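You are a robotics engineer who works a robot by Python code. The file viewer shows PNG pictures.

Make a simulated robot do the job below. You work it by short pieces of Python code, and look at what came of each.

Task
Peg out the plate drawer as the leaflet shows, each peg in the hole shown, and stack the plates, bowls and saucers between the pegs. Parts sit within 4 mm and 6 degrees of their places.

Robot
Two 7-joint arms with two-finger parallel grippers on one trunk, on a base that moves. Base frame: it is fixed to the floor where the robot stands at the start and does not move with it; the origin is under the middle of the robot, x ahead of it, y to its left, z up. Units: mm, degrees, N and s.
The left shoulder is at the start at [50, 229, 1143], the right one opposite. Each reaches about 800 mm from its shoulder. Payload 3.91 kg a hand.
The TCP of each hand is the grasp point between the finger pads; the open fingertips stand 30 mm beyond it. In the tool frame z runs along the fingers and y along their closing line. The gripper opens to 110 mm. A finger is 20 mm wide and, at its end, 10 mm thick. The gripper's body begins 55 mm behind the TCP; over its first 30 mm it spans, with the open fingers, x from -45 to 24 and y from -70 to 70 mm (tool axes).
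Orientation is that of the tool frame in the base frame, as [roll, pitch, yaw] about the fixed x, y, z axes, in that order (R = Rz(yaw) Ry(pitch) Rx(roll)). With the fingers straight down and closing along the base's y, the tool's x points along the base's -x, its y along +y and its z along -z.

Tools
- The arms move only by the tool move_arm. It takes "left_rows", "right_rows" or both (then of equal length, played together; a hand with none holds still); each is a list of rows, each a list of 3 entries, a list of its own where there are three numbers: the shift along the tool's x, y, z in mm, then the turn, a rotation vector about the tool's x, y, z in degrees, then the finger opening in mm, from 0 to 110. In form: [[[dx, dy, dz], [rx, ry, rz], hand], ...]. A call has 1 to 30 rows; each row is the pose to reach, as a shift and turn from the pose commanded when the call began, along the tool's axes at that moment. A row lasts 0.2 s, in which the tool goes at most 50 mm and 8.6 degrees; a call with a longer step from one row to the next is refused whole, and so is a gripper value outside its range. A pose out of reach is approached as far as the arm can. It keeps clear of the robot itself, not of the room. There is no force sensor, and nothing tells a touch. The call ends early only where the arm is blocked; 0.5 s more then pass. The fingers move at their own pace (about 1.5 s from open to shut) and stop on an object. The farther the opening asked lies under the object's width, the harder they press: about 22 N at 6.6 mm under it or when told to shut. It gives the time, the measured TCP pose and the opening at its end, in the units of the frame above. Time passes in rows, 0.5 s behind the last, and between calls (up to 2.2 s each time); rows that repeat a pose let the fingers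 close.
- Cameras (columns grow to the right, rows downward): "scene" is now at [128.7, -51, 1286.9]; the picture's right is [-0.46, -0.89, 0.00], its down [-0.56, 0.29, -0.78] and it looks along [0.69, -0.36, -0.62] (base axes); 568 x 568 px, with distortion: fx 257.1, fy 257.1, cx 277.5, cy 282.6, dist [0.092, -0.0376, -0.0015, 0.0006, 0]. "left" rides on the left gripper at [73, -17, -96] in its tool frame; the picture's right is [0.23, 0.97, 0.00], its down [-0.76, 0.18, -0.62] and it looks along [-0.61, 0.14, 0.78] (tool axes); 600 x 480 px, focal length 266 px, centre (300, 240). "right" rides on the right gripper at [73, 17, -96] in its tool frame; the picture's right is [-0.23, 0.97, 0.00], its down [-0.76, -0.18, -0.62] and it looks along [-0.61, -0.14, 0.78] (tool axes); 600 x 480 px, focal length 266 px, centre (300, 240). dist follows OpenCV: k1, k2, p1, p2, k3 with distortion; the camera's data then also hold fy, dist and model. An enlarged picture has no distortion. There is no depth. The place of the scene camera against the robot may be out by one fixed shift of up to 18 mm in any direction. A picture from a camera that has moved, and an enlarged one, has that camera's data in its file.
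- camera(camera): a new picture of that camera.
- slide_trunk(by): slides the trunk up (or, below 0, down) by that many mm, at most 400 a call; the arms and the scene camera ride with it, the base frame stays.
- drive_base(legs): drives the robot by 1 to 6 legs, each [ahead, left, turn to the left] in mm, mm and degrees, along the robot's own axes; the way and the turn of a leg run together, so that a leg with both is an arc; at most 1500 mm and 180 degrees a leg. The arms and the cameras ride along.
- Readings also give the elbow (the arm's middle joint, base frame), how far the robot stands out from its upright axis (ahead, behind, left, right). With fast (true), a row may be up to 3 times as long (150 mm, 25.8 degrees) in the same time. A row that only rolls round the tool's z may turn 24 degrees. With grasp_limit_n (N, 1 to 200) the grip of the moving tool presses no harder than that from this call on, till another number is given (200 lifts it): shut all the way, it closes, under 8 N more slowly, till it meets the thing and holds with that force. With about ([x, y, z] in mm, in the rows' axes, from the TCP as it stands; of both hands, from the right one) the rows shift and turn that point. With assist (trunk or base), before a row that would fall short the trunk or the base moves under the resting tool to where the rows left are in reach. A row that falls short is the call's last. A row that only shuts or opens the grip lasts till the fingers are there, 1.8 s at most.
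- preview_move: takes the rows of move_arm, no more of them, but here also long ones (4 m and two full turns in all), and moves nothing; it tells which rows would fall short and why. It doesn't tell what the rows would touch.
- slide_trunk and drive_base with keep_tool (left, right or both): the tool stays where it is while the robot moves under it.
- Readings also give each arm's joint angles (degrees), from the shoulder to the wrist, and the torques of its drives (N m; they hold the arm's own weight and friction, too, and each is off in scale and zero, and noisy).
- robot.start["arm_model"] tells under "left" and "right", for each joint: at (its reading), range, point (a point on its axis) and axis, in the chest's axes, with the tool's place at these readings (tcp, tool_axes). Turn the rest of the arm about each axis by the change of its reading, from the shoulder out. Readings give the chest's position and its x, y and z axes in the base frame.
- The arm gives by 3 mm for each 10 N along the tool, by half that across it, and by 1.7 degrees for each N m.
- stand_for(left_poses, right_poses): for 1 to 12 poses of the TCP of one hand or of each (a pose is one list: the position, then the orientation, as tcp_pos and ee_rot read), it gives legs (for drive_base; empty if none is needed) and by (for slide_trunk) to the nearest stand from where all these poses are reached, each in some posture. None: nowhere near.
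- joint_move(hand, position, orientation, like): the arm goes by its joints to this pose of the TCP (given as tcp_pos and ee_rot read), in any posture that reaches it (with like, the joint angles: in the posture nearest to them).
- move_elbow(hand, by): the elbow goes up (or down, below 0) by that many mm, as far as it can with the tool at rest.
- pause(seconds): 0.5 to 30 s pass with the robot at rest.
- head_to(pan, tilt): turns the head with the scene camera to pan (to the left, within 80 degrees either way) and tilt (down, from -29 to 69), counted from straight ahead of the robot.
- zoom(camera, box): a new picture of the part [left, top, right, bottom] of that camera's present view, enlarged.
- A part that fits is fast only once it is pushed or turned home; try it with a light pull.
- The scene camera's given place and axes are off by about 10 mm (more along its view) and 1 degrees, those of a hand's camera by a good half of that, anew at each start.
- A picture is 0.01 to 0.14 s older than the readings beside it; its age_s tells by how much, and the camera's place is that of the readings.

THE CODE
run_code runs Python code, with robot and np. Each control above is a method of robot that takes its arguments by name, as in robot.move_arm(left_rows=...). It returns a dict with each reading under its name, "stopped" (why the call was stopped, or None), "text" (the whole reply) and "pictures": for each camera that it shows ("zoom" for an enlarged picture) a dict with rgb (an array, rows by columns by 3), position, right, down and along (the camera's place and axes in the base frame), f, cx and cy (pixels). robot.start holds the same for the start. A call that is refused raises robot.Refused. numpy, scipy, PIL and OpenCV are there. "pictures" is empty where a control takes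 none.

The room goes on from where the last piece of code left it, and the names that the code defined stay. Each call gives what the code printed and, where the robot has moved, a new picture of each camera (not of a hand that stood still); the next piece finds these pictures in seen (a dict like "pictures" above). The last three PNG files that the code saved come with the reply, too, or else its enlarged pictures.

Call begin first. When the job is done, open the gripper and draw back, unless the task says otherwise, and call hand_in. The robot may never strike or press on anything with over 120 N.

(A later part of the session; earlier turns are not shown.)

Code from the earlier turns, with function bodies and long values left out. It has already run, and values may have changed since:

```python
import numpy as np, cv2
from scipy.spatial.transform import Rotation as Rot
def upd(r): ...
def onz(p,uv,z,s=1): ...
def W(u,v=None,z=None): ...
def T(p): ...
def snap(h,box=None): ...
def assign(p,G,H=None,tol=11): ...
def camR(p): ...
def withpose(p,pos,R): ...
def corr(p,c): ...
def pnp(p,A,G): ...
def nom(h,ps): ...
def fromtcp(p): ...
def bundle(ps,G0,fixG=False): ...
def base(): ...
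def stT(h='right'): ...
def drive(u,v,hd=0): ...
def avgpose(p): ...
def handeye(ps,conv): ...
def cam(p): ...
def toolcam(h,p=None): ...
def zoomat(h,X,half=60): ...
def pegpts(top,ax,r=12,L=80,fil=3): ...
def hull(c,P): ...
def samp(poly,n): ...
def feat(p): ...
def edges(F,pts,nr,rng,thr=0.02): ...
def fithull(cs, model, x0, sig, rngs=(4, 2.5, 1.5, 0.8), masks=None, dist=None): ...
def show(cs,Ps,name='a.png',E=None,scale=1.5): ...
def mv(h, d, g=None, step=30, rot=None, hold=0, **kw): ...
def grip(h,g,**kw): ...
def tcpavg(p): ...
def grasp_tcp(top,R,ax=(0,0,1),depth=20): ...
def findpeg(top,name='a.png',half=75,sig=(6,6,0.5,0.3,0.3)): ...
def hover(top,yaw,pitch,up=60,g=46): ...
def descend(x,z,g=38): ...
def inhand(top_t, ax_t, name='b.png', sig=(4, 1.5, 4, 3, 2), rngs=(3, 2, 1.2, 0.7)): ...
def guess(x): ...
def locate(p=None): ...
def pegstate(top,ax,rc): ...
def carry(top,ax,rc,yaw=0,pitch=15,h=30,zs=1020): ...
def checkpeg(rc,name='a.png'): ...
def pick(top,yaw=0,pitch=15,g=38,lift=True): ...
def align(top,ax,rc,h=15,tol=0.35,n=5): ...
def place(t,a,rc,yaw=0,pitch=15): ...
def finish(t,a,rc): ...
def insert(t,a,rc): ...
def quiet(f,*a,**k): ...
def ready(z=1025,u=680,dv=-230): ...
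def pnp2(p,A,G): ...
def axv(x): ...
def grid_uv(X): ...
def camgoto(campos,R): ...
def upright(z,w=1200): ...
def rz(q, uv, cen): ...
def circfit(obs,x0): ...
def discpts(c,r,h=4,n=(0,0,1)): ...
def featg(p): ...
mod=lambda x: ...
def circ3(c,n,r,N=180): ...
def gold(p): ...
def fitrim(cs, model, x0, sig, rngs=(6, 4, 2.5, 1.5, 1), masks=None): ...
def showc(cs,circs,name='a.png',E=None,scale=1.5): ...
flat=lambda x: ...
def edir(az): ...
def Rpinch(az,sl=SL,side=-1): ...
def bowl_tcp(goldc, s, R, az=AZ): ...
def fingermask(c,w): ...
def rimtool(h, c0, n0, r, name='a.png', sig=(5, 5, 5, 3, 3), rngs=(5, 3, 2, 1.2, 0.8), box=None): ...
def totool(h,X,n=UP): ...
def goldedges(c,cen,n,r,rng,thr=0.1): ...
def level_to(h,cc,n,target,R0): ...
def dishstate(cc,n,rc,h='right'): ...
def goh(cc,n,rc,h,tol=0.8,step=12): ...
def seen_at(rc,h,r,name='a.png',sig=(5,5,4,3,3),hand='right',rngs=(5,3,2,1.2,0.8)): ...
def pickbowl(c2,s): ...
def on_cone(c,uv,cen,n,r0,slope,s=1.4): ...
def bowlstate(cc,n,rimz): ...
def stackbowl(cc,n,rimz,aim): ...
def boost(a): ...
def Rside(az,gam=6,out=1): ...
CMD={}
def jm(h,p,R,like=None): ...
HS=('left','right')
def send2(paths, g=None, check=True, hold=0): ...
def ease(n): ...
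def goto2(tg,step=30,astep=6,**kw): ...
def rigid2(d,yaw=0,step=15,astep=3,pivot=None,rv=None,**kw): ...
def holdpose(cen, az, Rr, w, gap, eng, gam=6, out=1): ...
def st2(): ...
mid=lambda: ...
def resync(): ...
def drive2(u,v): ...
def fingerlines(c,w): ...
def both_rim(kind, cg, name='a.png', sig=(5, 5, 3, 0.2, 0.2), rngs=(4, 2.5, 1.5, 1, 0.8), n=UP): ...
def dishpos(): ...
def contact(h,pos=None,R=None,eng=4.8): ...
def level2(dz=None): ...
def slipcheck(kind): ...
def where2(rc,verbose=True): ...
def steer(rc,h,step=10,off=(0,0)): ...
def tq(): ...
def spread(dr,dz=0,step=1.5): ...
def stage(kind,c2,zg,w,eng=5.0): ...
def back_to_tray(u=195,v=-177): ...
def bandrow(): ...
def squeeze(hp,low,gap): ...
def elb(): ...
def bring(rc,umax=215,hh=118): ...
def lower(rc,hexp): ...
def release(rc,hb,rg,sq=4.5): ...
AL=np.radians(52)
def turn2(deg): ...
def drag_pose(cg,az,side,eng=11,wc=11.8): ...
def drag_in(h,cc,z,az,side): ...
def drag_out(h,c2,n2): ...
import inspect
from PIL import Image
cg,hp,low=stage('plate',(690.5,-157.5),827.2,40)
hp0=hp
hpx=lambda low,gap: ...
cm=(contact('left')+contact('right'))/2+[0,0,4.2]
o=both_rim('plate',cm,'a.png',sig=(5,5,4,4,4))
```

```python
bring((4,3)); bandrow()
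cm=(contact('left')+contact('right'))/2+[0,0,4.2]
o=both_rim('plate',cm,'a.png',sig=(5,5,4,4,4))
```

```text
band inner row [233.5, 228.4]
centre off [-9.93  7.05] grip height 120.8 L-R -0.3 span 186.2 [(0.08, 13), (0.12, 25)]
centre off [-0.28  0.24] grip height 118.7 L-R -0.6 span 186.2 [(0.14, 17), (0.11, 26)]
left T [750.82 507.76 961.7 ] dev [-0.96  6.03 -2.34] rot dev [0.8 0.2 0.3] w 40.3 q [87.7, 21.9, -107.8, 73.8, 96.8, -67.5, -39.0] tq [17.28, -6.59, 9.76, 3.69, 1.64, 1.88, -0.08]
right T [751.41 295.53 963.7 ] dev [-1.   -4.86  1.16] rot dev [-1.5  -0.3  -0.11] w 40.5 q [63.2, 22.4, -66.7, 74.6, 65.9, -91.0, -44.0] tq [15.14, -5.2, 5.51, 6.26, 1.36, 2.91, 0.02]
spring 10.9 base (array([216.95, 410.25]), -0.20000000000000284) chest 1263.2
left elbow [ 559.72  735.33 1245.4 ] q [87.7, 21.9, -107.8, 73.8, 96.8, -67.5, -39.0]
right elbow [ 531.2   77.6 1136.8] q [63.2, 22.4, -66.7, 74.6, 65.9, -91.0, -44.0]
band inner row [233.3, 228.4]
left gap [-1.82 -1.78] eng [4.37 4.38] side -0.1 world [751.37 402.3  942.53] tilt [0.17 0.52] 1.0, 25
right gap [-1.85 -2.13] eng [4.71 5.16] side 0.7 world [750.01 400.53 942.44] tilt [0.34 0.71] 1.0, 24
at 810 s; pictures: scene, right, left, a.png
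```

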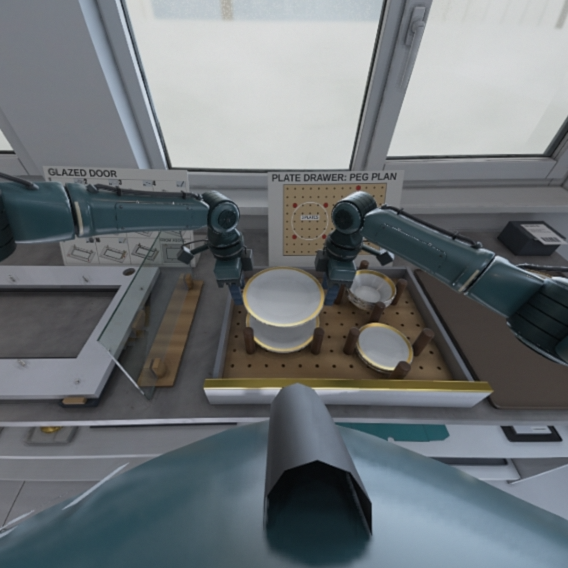

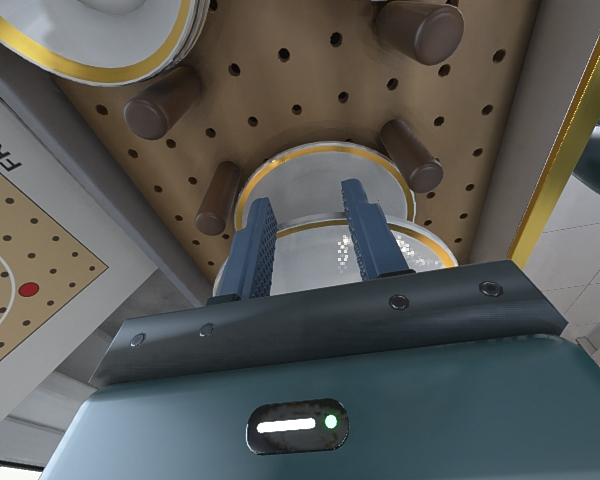

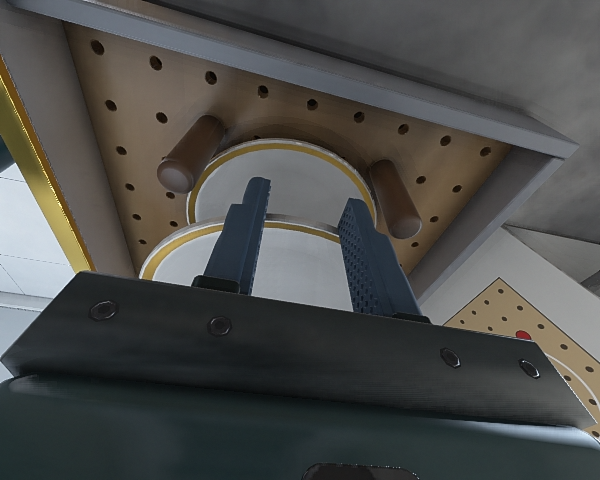

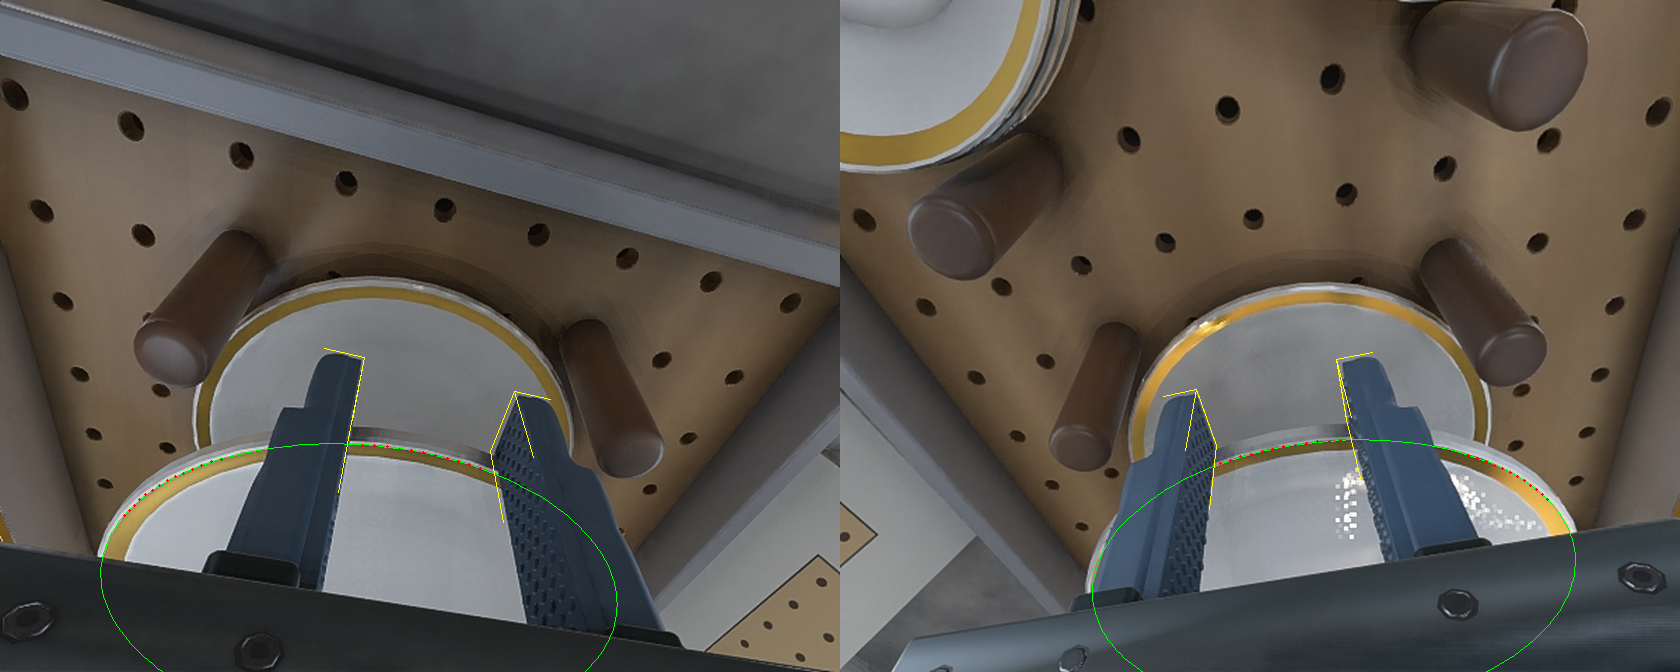

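```python
d=lower((4,3),31.5); print(d); st2(); elb(); bandrow()
```

```text
centre off [-0.25  0.21] grip height 118.8 L-R -0.6 span 186.1 [(0.15, 17), (0.11, 25)]
centre off [ 0.72 -0.74] grip height 93.0 L-R -0.1 span 186.1 [(0.09, 15), (0.11, 22)]
centre off [0.34 0.37] grip height 59.6 L-R -0.3 span 186.1 [(0.12, 13), (0.1, 16)]
centre off [-0.4  -0.29] grip height 39.3 L-R 1.0 span 186.0 [(0.14, 7), (0.13, 16)]
centre off [-0.28 -0.06] grip height 34.8 L-R -0.5 span 186.1 [(0.11, 7), (0.13, 16)]
centre off [-0.3  -0.17] grip height 33.2 L-R 0.7 span 186.2 [(0.1, 7), (0.11, 16)]
lag -0.1 [17.1, 14.7]
centre off [0.56 0.1 ] grip height 32.0 L-R 1.3 span 186.2 [(0.13, 7), (0.12, 16)]
lag 0.1 [17.6, 14.4]
centre off [-0.16  0.17] grip height 30.4 L-R 0.8 span 186.1 [(0.16, 7), (0.14, 16)]
lag 0.1 [17.4, 15.2]
centre off [-0.14 -0.3 ] grip height 30.3 L-R 0.4 span 186.1 [(0.13, 7), (0.11, 16)]
lag 1.5 [16.4, 14.0]
centre off [-0.14 -0.26] grip height 30.2 L-R 0.1 span 186.2 [(0.15, 7), (0.11, 16)]
lag 2.9 [14.4, 13.1]
[-0.14 -0.26 30.25]
left T [750.24 507.26 874.2 ] dev [-1.12  5.08  0.74] rot dev [ 0.6  -0.1   0.33] w 40.2 q [78.3, 17.7, -110.2, 64.4, 93.8, -59.8, -42.6] tq [14.45, -6.51, 7.65, 3.09, 1.34, 1.59, -0.2]
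right T [753.32 296.44 873.3 ] dev [ 1.33 -4.4   1.34] rot dev [-1.3 -0.2  0.1] w 40.6 q [56.7, 19.0, -69.0, 64.8, 61.5, -80.9, -49.3] tq [13.13, -4.57, 4.43, 6.67, 1.16, 2.43, 0.06]
spring 9.5 base (array([216.95, 410.25]), -0.20000000000000284) chest 1262.6
left elbow [ 560.54  712.64 1194.  ] q [78.3, 17.7, -110.2, 64.4, 93.8, -59.8, -42.6]
right elbow [ 518.66   96.2  1106.9 ] q [56.7, 19.0, -69.0, 64.8, 61.5, -80.9, -49.3]
band inner row [233.3, 228.4]
at 818 s; pictures: scene, right, left, 1630_zoom.png, 1631_zoom.png
```

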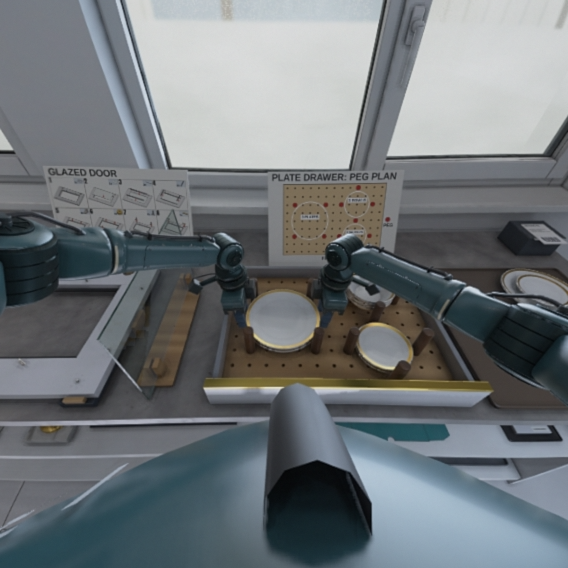

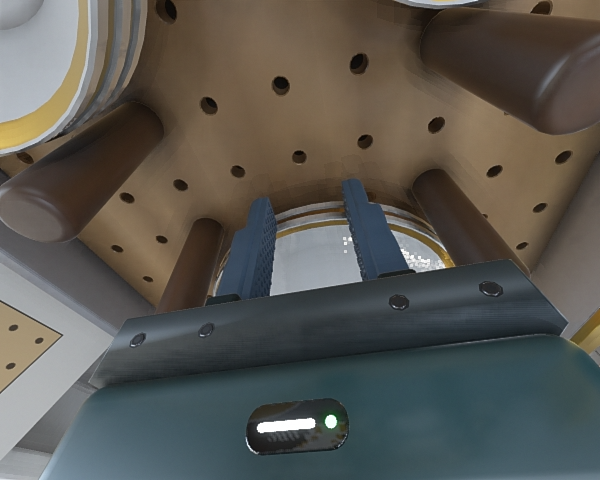

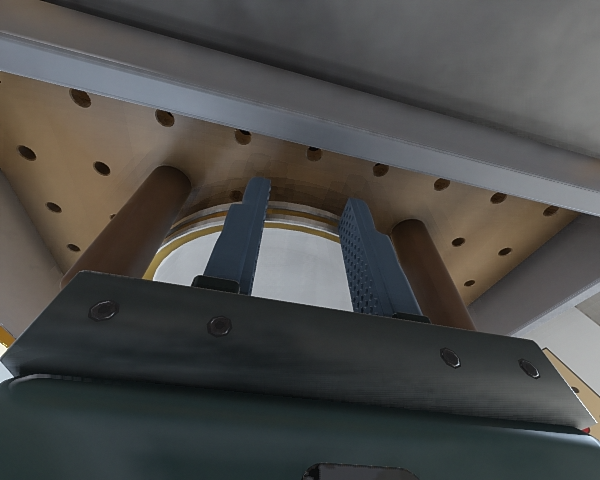

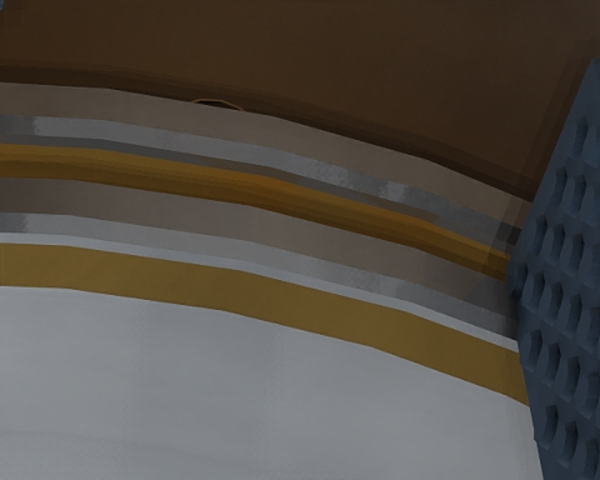

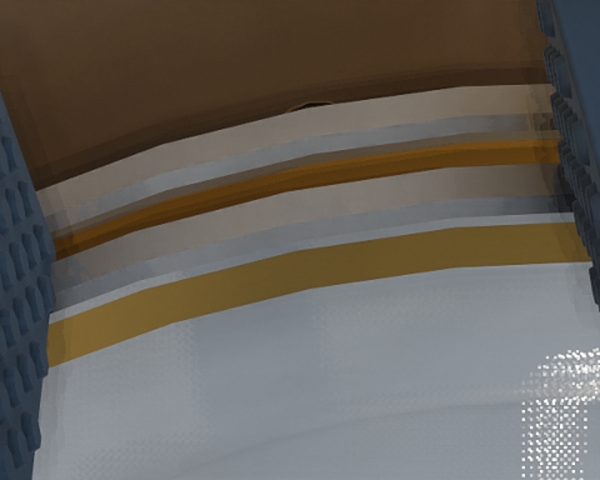

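```python
rigid2([0,0,1.0],step=1)
release((4,3),34,94.25,5); elb()
```

```text
left rim in tool [-95.93   2.87 141.72] [-0.11, -0.001, -0.994] (0.95, 116) | world [750.31 402.1  853.69] tilt [-0.03 -0.08]
DISH at (4, 3) off [-0.77 -0.21] band height 34.2 tilt [-0.1 -0.1] pnp 0.1 27
right rim in tool [-94.89   2.44 142.  ] [-0.1, -0.007, -0.995] (0.96, 99) | world [749.86 400.93 853.66] tilt [-0.04  0.09]
DISH at (4, 3) off [-0.8  -0.32] band height 33.9 tilt [-0.03  0.17] pnp 0.1 29
left elbow [ 554.88  745.76 1260.1 ] q [90.2, 24.1, -107.2, 76.7, 98.4, -68.6, -39.5]
right elbow [ 530.21   71.74 1146.  ] q [65.1, 23.8, -65.7, 76.5, 68.1, -92.6, -43.8]
at 823 s; pictures: scene, right, left, a.png, b.png
```

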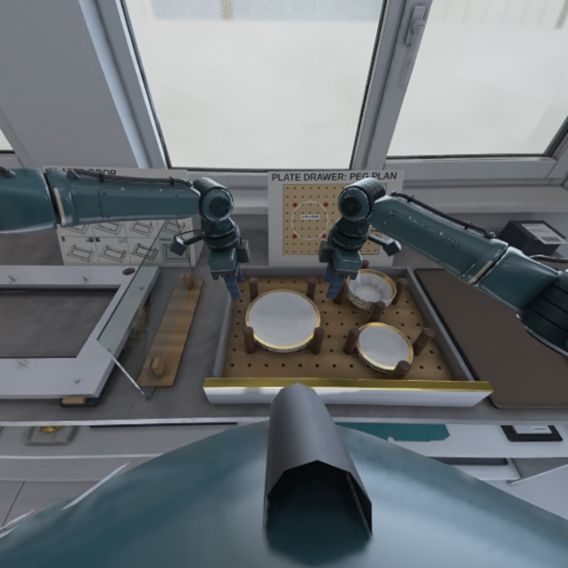

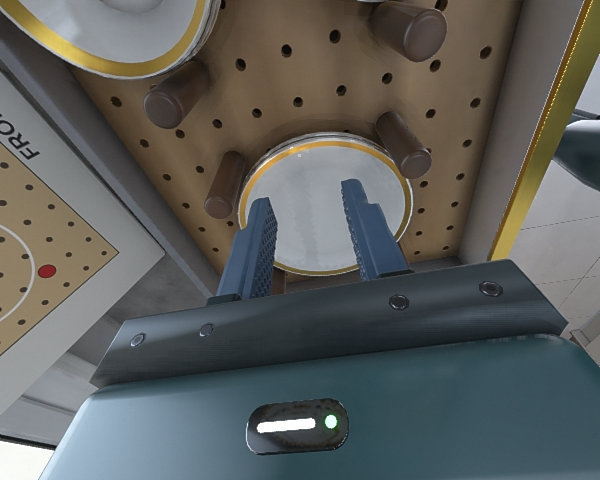

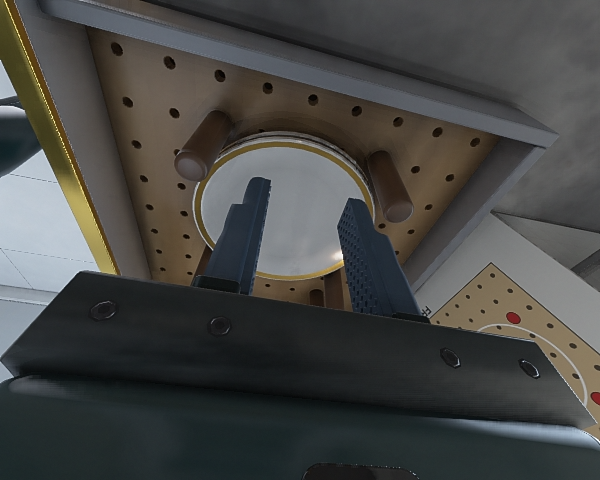

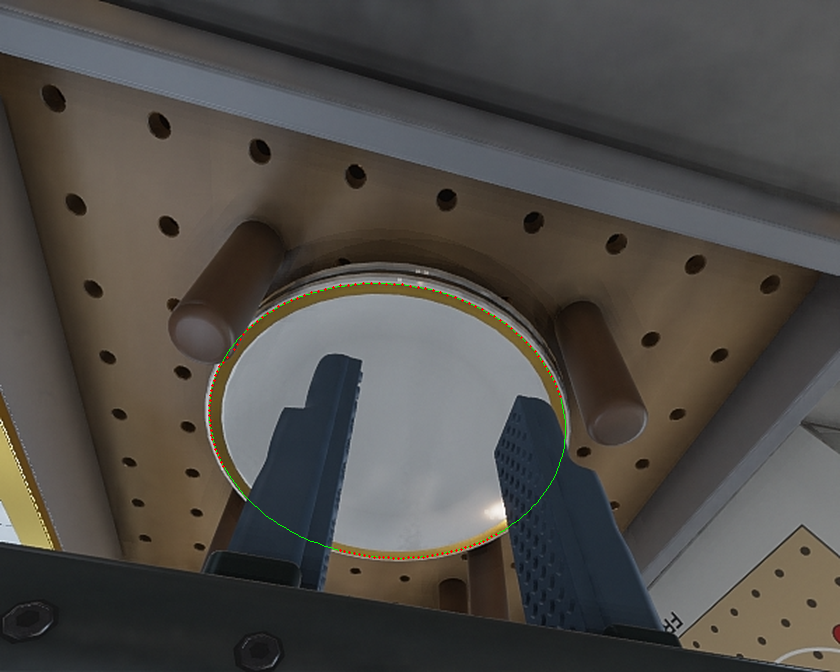

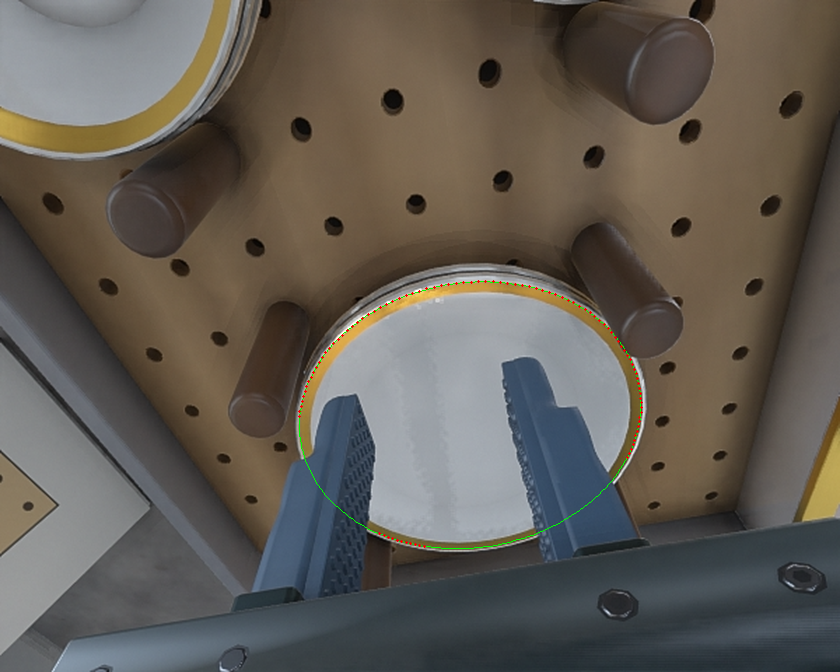

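```python
rigid2([0,0,40],step=20)
back_to_tray(180,-200); elb(); st2()
p=snap('scene'); Image.fromarray(p['rgb']).resize((1136,1136),Image.LANCZOS).save('a.png')
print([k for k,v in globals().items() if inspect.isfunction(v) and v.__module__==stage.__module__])
print(np.degrees(AL))
for h in HS: print(h,[ (j['range']) for j in robot.start['arm_model'][h]['joints']] if 'joints' in robot.start['arm_model'][h] else robot.start['arm_model'][h])
```

```text
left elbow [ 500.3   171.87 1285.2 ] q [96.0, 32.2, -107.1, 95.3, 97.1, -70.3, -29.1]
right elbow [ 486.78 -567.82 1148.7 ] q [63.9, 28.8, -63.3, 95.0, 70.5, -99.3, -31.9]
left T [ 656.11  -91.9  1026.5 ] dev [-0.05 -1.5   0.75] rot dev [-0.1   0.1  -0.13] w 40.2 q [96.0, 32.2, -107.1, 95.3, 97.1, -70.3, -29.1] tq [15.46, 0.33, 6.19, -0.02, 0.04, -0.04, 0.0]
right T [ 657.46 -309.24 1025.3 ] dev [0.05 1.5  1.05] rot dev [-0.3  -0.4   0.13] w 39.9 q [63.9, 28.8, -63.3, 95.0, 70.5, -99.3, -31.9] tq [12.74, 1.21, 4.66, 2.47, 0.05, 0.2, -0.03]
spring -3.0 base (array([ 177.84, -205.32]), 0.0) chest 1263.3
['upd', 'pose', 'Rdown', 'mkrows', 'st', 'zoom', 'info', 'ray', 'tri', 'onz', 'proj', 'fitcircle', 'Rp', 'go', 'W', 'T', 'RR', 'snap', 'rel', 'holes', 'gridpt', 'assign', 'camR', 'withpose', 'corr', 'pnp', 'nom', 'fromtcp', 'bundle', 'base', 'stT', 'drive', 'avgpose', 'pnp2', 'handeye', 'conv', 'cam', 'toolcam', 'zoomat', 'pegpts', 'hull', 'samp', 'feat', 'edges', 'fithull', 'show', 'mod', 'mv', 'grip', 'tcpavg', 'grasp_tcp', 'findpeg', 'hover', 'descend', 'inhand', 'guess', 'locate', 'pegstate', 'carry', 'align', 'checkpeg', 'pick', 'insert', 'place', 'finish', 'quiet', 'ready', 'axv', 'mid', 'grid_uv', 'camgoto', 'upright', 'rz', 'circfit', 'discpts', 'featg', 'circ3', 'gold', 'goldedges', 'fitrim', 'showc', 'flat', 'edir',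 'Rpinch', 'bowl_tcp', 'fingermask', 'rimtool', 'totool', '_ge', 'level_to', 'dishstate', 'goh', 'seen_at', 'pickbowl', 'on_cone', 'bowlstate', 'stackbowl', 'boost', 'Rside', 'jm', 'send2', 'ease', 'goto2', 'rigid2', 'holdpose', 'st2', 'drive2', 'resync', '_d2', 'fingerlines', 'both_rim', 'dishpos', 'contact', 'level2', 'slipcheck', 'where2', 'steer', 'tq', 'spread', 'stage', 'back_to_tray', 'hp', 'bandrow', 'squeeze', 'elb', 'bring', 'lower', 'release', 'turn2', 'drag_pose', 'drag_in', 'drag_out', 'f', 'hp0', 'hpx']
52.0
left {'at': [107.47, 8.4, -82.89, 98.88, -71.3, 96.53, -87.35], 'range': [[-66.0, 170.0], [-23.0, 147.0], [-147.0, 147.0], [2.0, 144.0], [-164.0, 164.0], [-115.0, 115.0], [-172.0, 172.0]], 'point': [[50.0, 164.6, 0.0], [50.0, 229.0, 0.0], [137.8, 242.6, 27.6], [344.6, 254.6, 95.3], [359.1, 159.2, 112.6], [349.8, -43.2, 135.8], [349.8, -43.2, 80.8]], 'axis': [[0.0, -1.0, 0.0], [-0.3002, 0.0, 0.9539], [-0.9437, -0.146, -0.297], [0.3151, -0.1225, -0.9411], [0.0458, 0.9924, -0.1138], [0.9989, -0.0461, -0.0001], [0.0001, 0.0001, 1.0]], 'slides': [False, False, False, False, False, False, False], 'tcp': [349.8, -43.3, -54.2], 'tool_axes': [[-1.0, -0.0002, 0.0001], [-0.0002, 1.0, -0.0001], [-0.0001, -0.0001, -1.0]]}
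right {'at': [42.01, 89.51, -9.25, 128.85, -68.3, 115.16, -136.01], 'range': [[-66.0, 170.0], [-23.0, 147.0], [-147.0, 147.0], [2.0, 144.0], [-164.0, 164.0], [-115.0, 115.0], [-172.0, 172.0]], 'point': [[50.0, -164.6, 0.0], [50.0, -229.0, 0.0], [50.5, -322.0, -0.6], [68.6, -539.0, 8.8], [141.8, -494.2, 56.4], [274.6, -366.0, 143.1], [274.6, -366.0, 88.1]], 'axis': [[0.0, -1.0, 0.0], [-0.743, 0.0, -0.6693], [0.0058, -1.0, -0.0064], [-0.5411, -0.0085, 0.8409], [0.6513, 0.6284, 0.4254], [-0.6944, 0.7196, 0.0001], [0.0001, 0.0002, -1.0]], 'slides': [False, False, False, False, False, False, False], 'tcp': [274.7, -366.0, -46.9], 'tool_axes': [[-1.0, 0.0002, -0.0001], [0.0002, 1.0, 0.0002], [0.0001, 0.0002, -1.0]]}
at 831 s; pictures: scene, right, left, a.png
```

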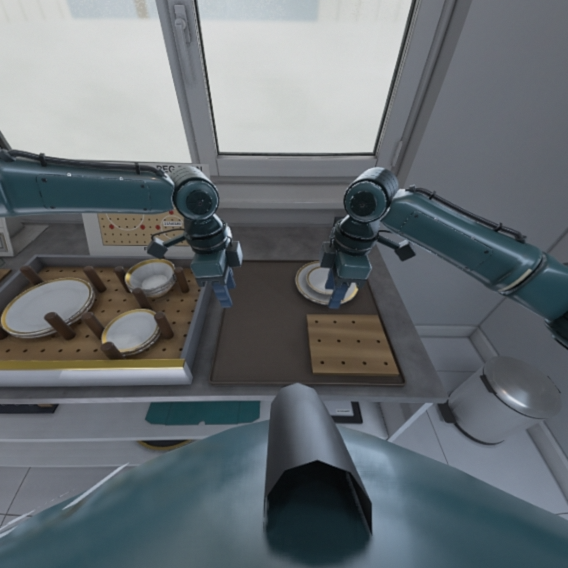

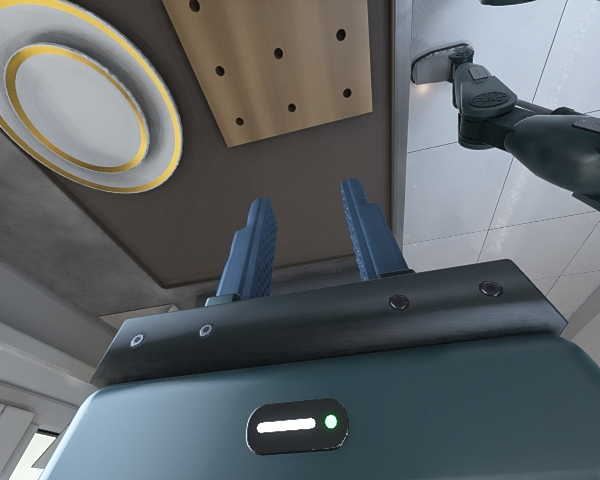

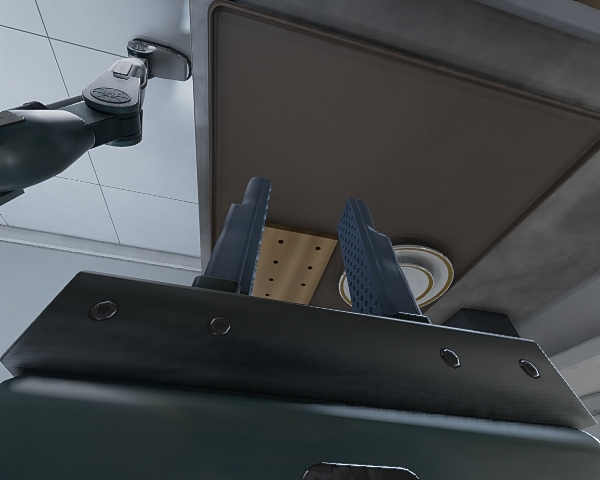

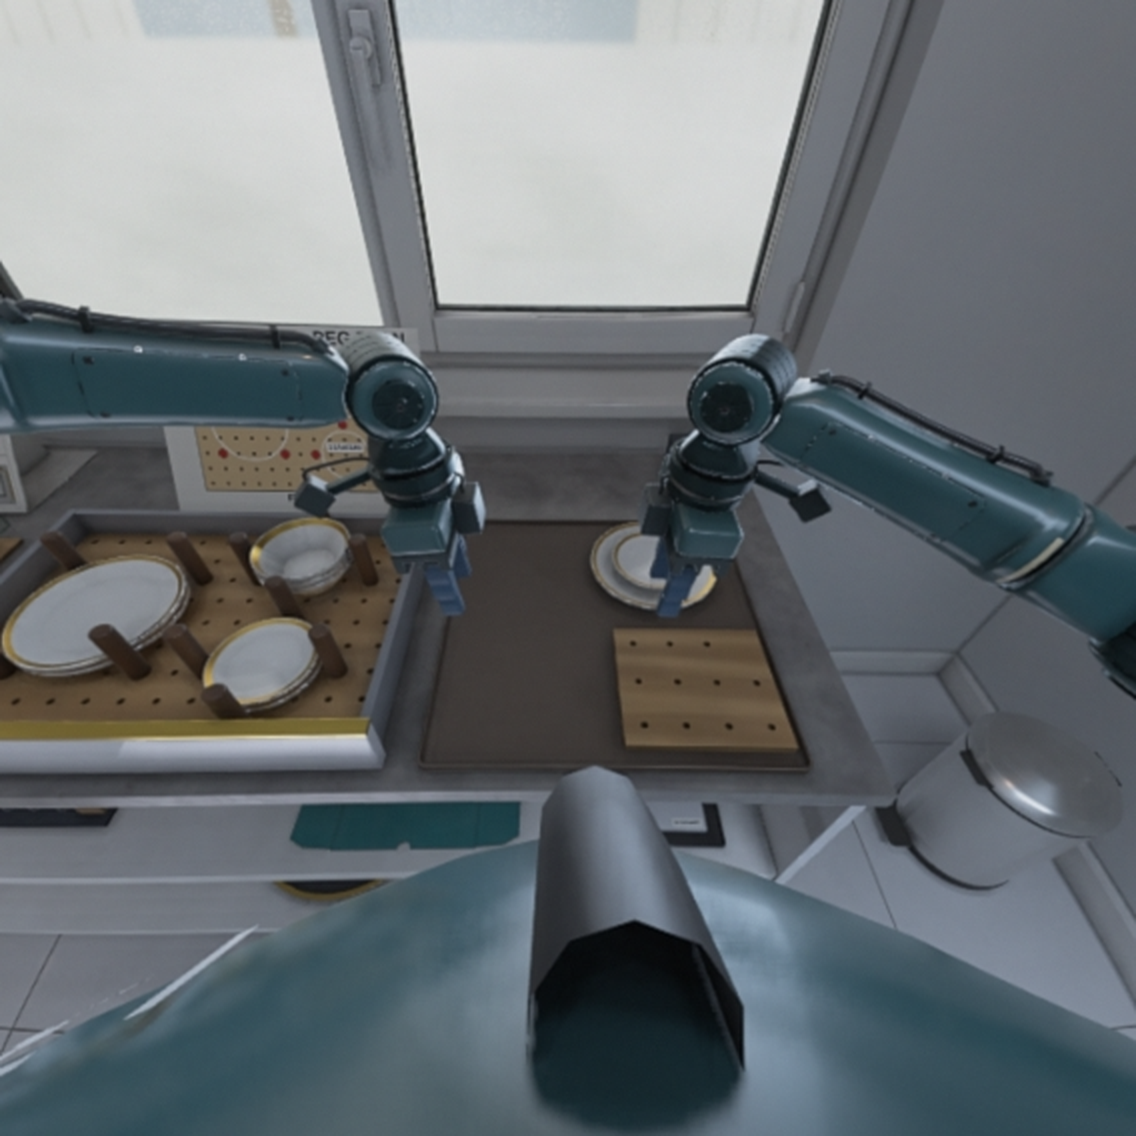

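```python
for nm,uv,z in [('room corner',(938,678),0),('wall floor',(1120,985),0),('drawer side top back',(422,590),860),('drawer side top front',(372,720),860),('block corner',(614,629),815),('tray left',(424,750),812)]:
    try: print(nm,T(onz(p,uv[0]/2,uv[1]/2,z)))
    except Exception as e: print(nm,e); break
cc,n,z=rimtool('right',*totool('right',W(880,-348,827.2)),94.25,'a.png',sig=(6,6,2,0.2,0.2),rngs=(6,4,2,1.2,0.8),box=[0,0,300,240])
```

```text
room corner cannot unpack non-iterable float object
right rim in tool [  59.42 -220.9   194.33] [-0.098, -0.009, -0.995] (1.0, 123) | world [ 880.17 -348.29  828.29] tilt [0.09 0.02]
at 831 s; pictures: a.png
```

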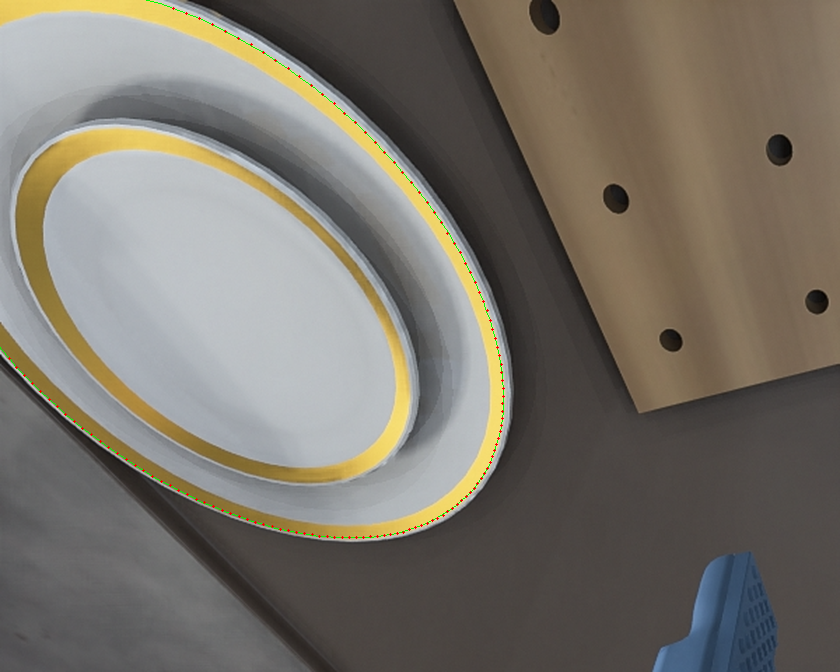

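```python
for nm,uv,zz in [('room corner',(938,678),0),('wall floor',(1120,985),0),('drawer side top back',(422,590),860),('drawer side top front',(372,720),860),('block corner',(614,629),815),('tray left',(424,750),812)]:
    print(nm,T(onz(p,uv,zz,2)))
print('block corner by hand cam',T(onz(cam(z),(640,413),815,1.4)))
# path: plate centre and pinch azimuth
def pathBR(s):
    c0=np.array([880.2,-348.3]); 
    P=np.array([c0,c0+[-20,110],[810,-172],[690,-158]])   # cubic Bezier
    return sum(w*q for w,q in zip([(1-s)**3,3*s*(1-s)**2,3*s*s*(1-s),s**3],P))
for s in np.linspace(0,1,11):
    c=pathBR(s); d=pathBR(s+1e-3)-c; az=135+45*s
    pg,Rg=drag_pose(W(c[0],c[1],827.2),az,-1)
    corners=[T(pg+Rg.apply([x,y,-55])) for x in (-45,24) for y in (-70,70)]; lowc=sorted(corners,key=lambda a:a[2])[:2]
    ftip=[T(pg+Rg.apply([x,y,30])) for x in (-10,10) for y in (-20,20)]; lowf=sorted(ftip,key=lambda a:a[2])[:2]
    dist=np.hypot(max(c[0]-760,0),max(c[1]+281,0))
    print('%.1f'%s,c.round(0),'dir %.0f az %.0f'%(np.degrees(np.arctan2(d[1],d[0]))%360,az),'block dist %.0f'%dist,'tcp',T(pg).round(0),'body low',np.round(lowc,0).tolist(),'finger low',np.round(lowf,0).tolist(),'cam',T(pg+Rg.apply([73,-17,-96])).round(0))
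```

```text
room corner [ 1230.16 -1367.27     0.  ]
wall floor [  490.58 -1364.49     0.  ]
drawer side top back [801.93 -14.75 860.  ]
drawer side top front [605.2    3.07 860.  ]
block corner [ 768.91 -285.07  815.  ]
tray left [592.91 -48.65 812.  ]
block corner by hand cam [ 752.72 -277.2   815.  ]
0.0 [ 880. -348.] dir 100 az 135 block dist 120 tcp [ 807. -275.  842.] body low [[712.0, -244.0, 842.0], [761.0, -195.0, 842.0]] finger low [[801.0, -284.0, 806.0], [816.0, -270.0, 806.0]] cam [ 807. -172.  907.]
0.1 [ 873. -317.] dir 105 az 140 block dist 113 tcp [ 794. -249.  842.] body low [[697.0, -225.0, 842.0], [742.0, -173.0, 842.0]] finger low [[790.0, -258.0, 806.0], [803.0, -243.0, 806.0]] cam [ 786. -146.  907.]
0.2 [ 864. -288.] dir 110 az 144 block dist 104 tcp [ 780. -226.  842.] body low [[682.0, -211.0, 842.0], [722.0, -155.0, 842.0]] finger low [[776.0, -236.0, 806.0], [788.0, -220.0, 806.0]] cam [ 764. -125.  907.]
0.3 [ 853. -261.] dir 117 az 148 block dist 95 tcp [ 764. -207.  842.] body low [[665.0, -199.0, 842.0], [701.0, -140.0, 842.0]] finger low [[761.0, -217.0, 806.0], [772.0, -200.0, 806.0]] cam [ 741. -107.  907.]
0.4 [ 839. -238.] dir 124 az 153 block dist 90 tcp [ 746. -191.  842.] body low [[647.0, -190.0, 842.0], [678.0, -129.0, 842.0]] finger low [[744.0, -201.0, 806.0], [753.0, -183.0, 806.0]] cam [715. -93. 907.]
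0.5 [ 823. -217.] dir 133 az 158 block dist 89 tcp [ 726. -177.  842.] body low [[627.0, -185.0, 842.0], [653.0, -121.0, 842.0]] finger low [[725.0, -188.0, 806.0], [733.0, -169.0, 806.0]] cam [687. -82. 907.]
0.6 [ 803. -199.] dir 142 az 162 block dist 92 tcp [ 704. -167.  842.] body low [[606.0, -182.0, 842.0], [627.0, -117.0, 842.0]] finger low [[704.0, -178.0, 806.0], [710.0, -159.0, 806.0]] cam [658. -75. 907.]
0.7 [ 780. -184.] dir 151 az 166 block dist 99 tcp [ 679. -160.  842.] body low [[582.0, -183.0, 842.0], [598.0, -116.0, 842.0]] finger low [[679.0, -171.0, 806.0], [684.0, -151.0, 806.0]] cam [626. -72. 907.]
0.8 [ 754. -173.] dir 160 az 171 block dist 108 tcp [ 651. -156.  842.] body low [[556.0, -187.0, 842.0], [567.0, -119.0, 842.0]] finger low [[652.0, -167.0, 806.0], [655.0, -147.0, 806.0]] cam [591. -73. 907.]
0.9 [ 724. -164.] dir 167 az 176 block dist 117 tcp [ 620. -156.  842.] body low [[528.0, -193.0, 842.0], [533.0, -125.0, 842.0]] finger low [[622.0, -166.0, 806.0], [624.0, -146.0, 806.0]] cam [554. -77. 907.]
1.0 [ 690. -158.] dir 173 az 180 block dist 123 tcp [ 586. -158.  842.] body low [[497.0, -203.0, 842.0], [497.0, -134.0, 842.0]] finger low [[589.0, -168.0, 806.0], [589.0, -148.0, 806.0]] cam [513. -85. 907.]
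at 831 s; pictures: none, as the robot has not moved
```

```python
b,_=base()
goto2({'right':(W(b[0]+420,b[1]-290,1045),Rside(-90))},step=25)
drive2(190,-280); 
azf=lambda s:125+55*s
cgB=W(880.2,-348.3,827.2)
pg,Rg=drag_pose(cgB,azf(0),-1); pre=pg-Rg.apply([0,0,30])
goto2({'left':(pre+[0,0,90],Rg)},g=20,step=25,hold=1); st2(); elb()
# preview of the whole slide
P=[(pre,Rg),(pg,Rg)]+[drag_pose(W(*pathBR(s),827.2),azf(s),-1) for s in np.linspace(0,1,21)[1:]]
p0,R0=CMD['left']
rows=[[R0.inv().apply(p_-p0).tolist(),(R0.inv()*R_).as_rotvec(degrees=True).tolist(),20.] for p_,R_ in P]
print(robot.preview_move(left_rows=rows)['text'])
```

```text
left T [ 807.94 -250.35  955.1 ] dev [-1.99 -2.41 -0.14] rot dev [-0.14  0.03 -0.4 ] w 19.9 q [75.5, 20.4, -96.8, 64.8, 92.0, -36.3, -105.0] tq [17.23, 0.45, 5.84, 1.28, 0.06, 0.51, 0.03]
right T [ 611.47 -568.77 1046.1 ] dev [1.24 2.53 1.1 ] rot dev [-0.4  -0.4   0.14] w 39.9 q [54.9, 62.4, -53.0, 111.5, 81.1, -96.0, -46.5] tq [8.86, 4.03, 4.88, 1.44, 0.09, 0.21, -0.02]
spring -5.5 base (array([ 192.65, -279.69]), 0.0) chest 1268.8
left elbow [ 527.64   41.8  1192.2 ] q [75.5, 20.4, -96.8, 64.8, 92.0, -36.3, -105.0]
right elbow [ 379.64 -775.04 1185.4 ] q [54.9, 62.4, -53.0, 111.5, 81.1, -96.0, -46.5]
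every row is in reach
at 838 s; pictures: scene, right, left
```

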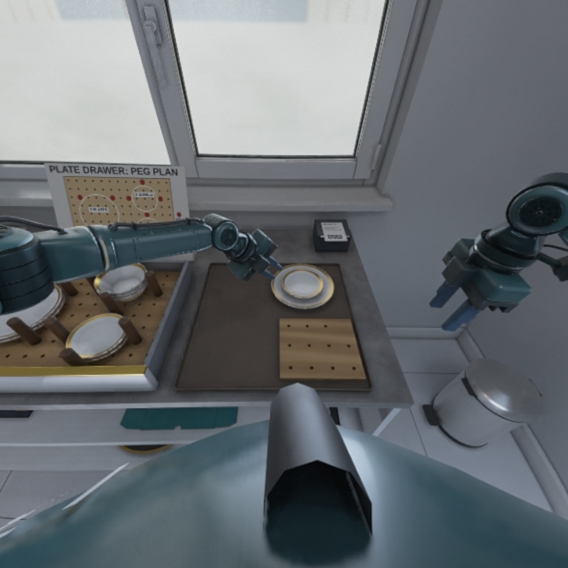

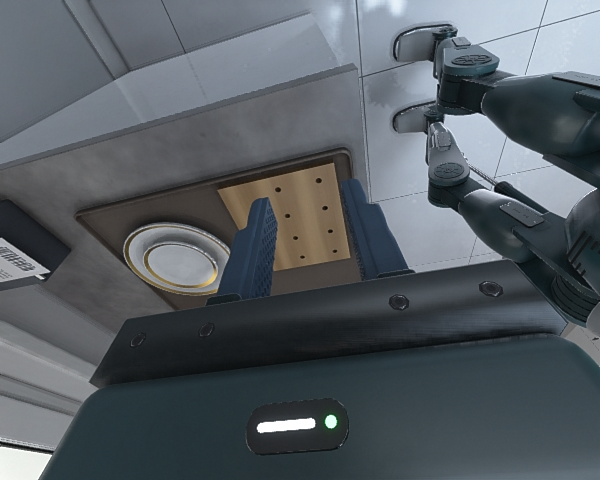

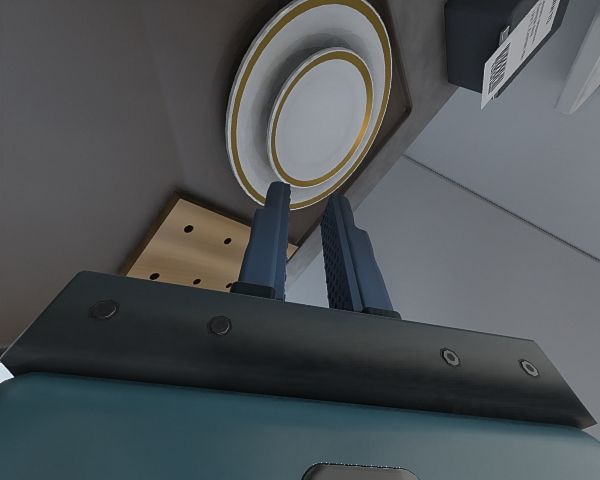

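```python
goto2({'left':(pre,Rg)},step=20,hold=2); st2(); elb()
cc,n,z=rimtool('left',*totool('left',cgB),94.25,'a.png',sig=(5,5,3,0.2,0.2))
```

```text
left T [ 807.95 -251.08  864.3 ] dev [-1.97 -3.14 -0.94] rot dev [-0.14  0.03 -0.4 ] w 19.9 q [64.1, 13.8, -92.6, 49.6, 94.6, -31.8, -119.1] tq [17.42, 0.01, 4.49, 2.29, 0.07, 0.47, 0.0]
right T [ 611.47 -568.77 1046.  ] dev [1.24 2.53 1.  ] rot dev [-0.4  -0.4   0.14] w 39.9 q [54.9, 62.4, -53.0, 111.5, 81.1, -96.0, -46.5] tq [8.92, 4.03, 4.97, 1.39, 0.07, 0.23, 0.01]
spring -5.1 base (array([ 192.65, -279.69]), 0.0) chest 1268.9
left elbow [ 514.84    3.41 1137.6 ] q [64.1, 13.8, -92.6, 49.6, 94.6, -31.8, -119.1]
right elbow [ 379.64 -775.04 1185.4 ] q [54.9, 62.4, -53.0, 111.5, 81.1, -96.0, -46.5]
left rim in tool [  5.47  72.01 103.84] [-0.002, 0.619, -0.785] (1.0, 150) | world [ 881.14 -346.74  827.  ] tilt [ 0.02 -0.17]
at 839 s; pictures: scene, left, a.png
```

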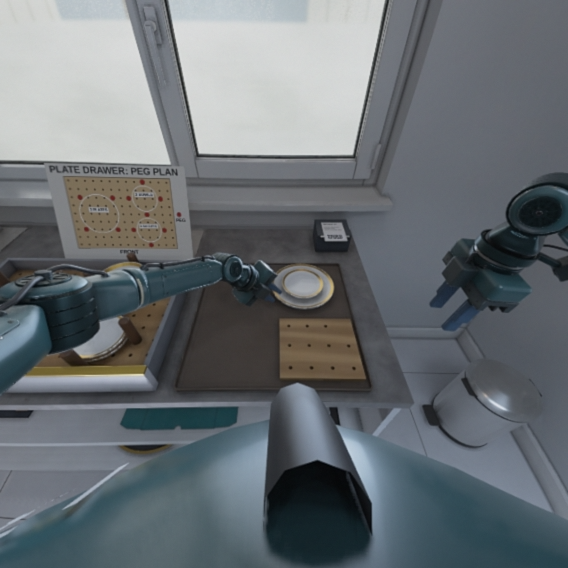

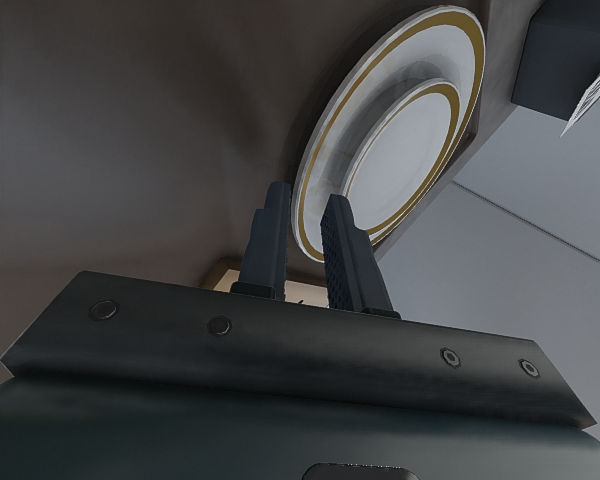

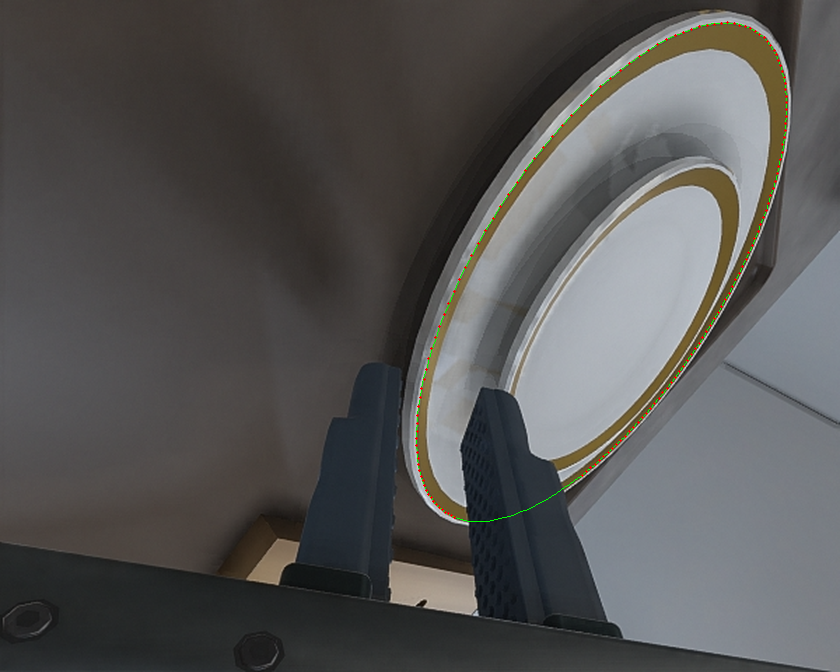

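```python
cc,n=drag_in('left',cc,z,125,-1); st2()
zz=snap('left',[240,150,390,270]); Image.fromarray(zz['rgb']).save('a.png')
```

```text
left rim in tool [ 1.16 73.31 79.19] [-0.019, 0.617, -0.786] (0.68, 124) | world [ 882.05 -347.92  825.71] tilt [-0.79 -0.6 ]
rim corner in tool [ 0.5  -5.62 22.65]
left T [ 821.06 -261.12  842.5 ] dev [-1.82 -2.81 -0.5 ] rot dev [-0.2   0.11 -0.4 ] w 19.9 q [60.8, 6.1, -87.3, 35.1, 99.3, -33.4, -131.3] tq [17.79, -0.63, 3.33, 2.4, 0.19, 0.36, -0.02]
right T [ 611.47 -568.77 1046.  ] dev [1.24 2.53 1.  ] rot dev [-0.4  -0.4   0.14] w 39.9 q [54.9, 62.4, -53.0, 111.5, 81.1, -96.0, -46.5] tq [9.0, 4.14, 4.83, 1.45, 0.12, 0.18, -0.03]
spring -4.7 base (array([ 192.65, -279.69]), 0.0) chest 1268.8
at 841 s; pictures: scene, left, a.png
```

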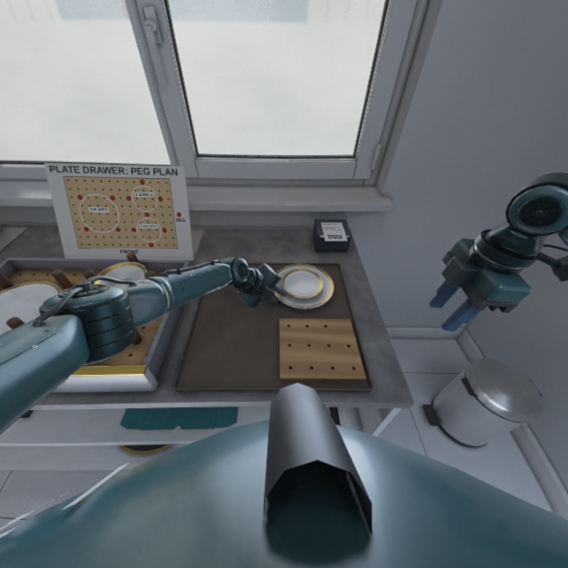

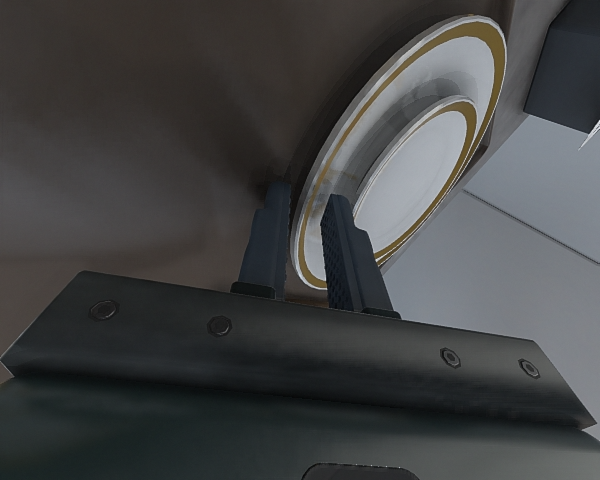

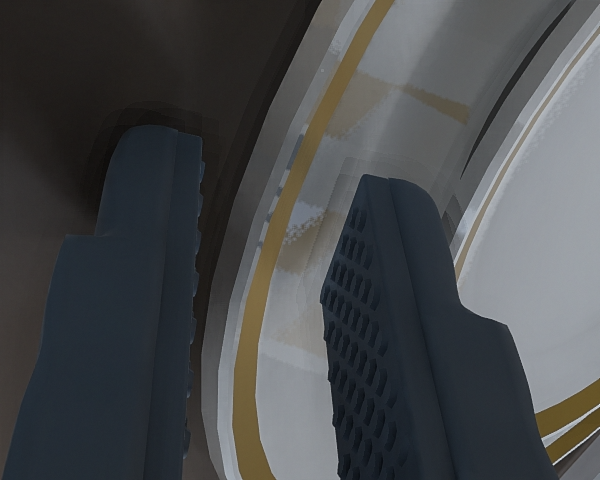

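```python
print(grip('left',6)); 
cw=W(881.14,-346.74,827.0)
ct,nt=totool('left',cw)
cc,n,z=rimtool('left',ct,nt,94.25,'a.png',sig=(2,2,2,1,1),rngs=(2.5,1.5,1,0.8))
P0,R0_=CMD['left']; piv=P0+R0_.apply(ct)   # commanded plate centre
def dragto(s0,s1,nrows):
    P=[]
    for t in ease(nrows):
        s=s0+(s1-s0)*t; d=pathBR(s)-pathBR(0); Q=Rot.from_euler('z',azf(s)-azf(0),degrees=True)
        P.append((piv+W(d[0],d[1],0)+Q.apply(P0-piv),Q*R0_))
    send2({'left':P},hold=1); st2()
    c,n_,z=rimtool('left',cc,n,94.25,'b.png',sig=(3,3,3,1,1),rngs=(3,2,1.2,0.8)); print('planned',pathBR(s1)); return c,n_
c2,n2=dragto(0,0.25,12)
```

```text
10.4
left rim in tool [ 0.89 72.41 77.16] [-0.002, 0.622, -0.783] (0.98, 102) | world [ 881.66 -346.82  828.54] tilt [ 0.01 -0.11]
left T [ 782.22 -205.07  844.2 ] dev [-0.9  -4.22  1.2 ] rot dev [-0.33 -0.37 -0.45] w 9.6 q [66.4, 22.9, -105.0, 65.1, 67.7, -21.5, -74.9] tq [15.14, 1.96, 4.3, 1.44, 0.28, -0.31, 0.12]
right T [ 611.5  -568.87 1045.9 ] dev [1.27 2.43 0.9 ] rot dev [-0.4  -0.4   0.14] w 39.9 q [54.9, 62.4, -53.0, 111.5, 81.1, -95.9, -46.5] tq [9.04, 4.33, 4.91, 1.42, 0.11, 0.1, 0.0]
spring -6.4 base (array([ 192.65, -279.69]), 0.0) chest 1269.2
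left rim in tool [-2.25 73.16 79.16] [0.002, 0.624, -0.781] (1.0, 89) | world [ 859.7  -277.53  827.54] tilt [0.13 0.01]
planned [ 858.92 -274.13]
at 845 s; pictures: scene, left, a.png, b.png
```

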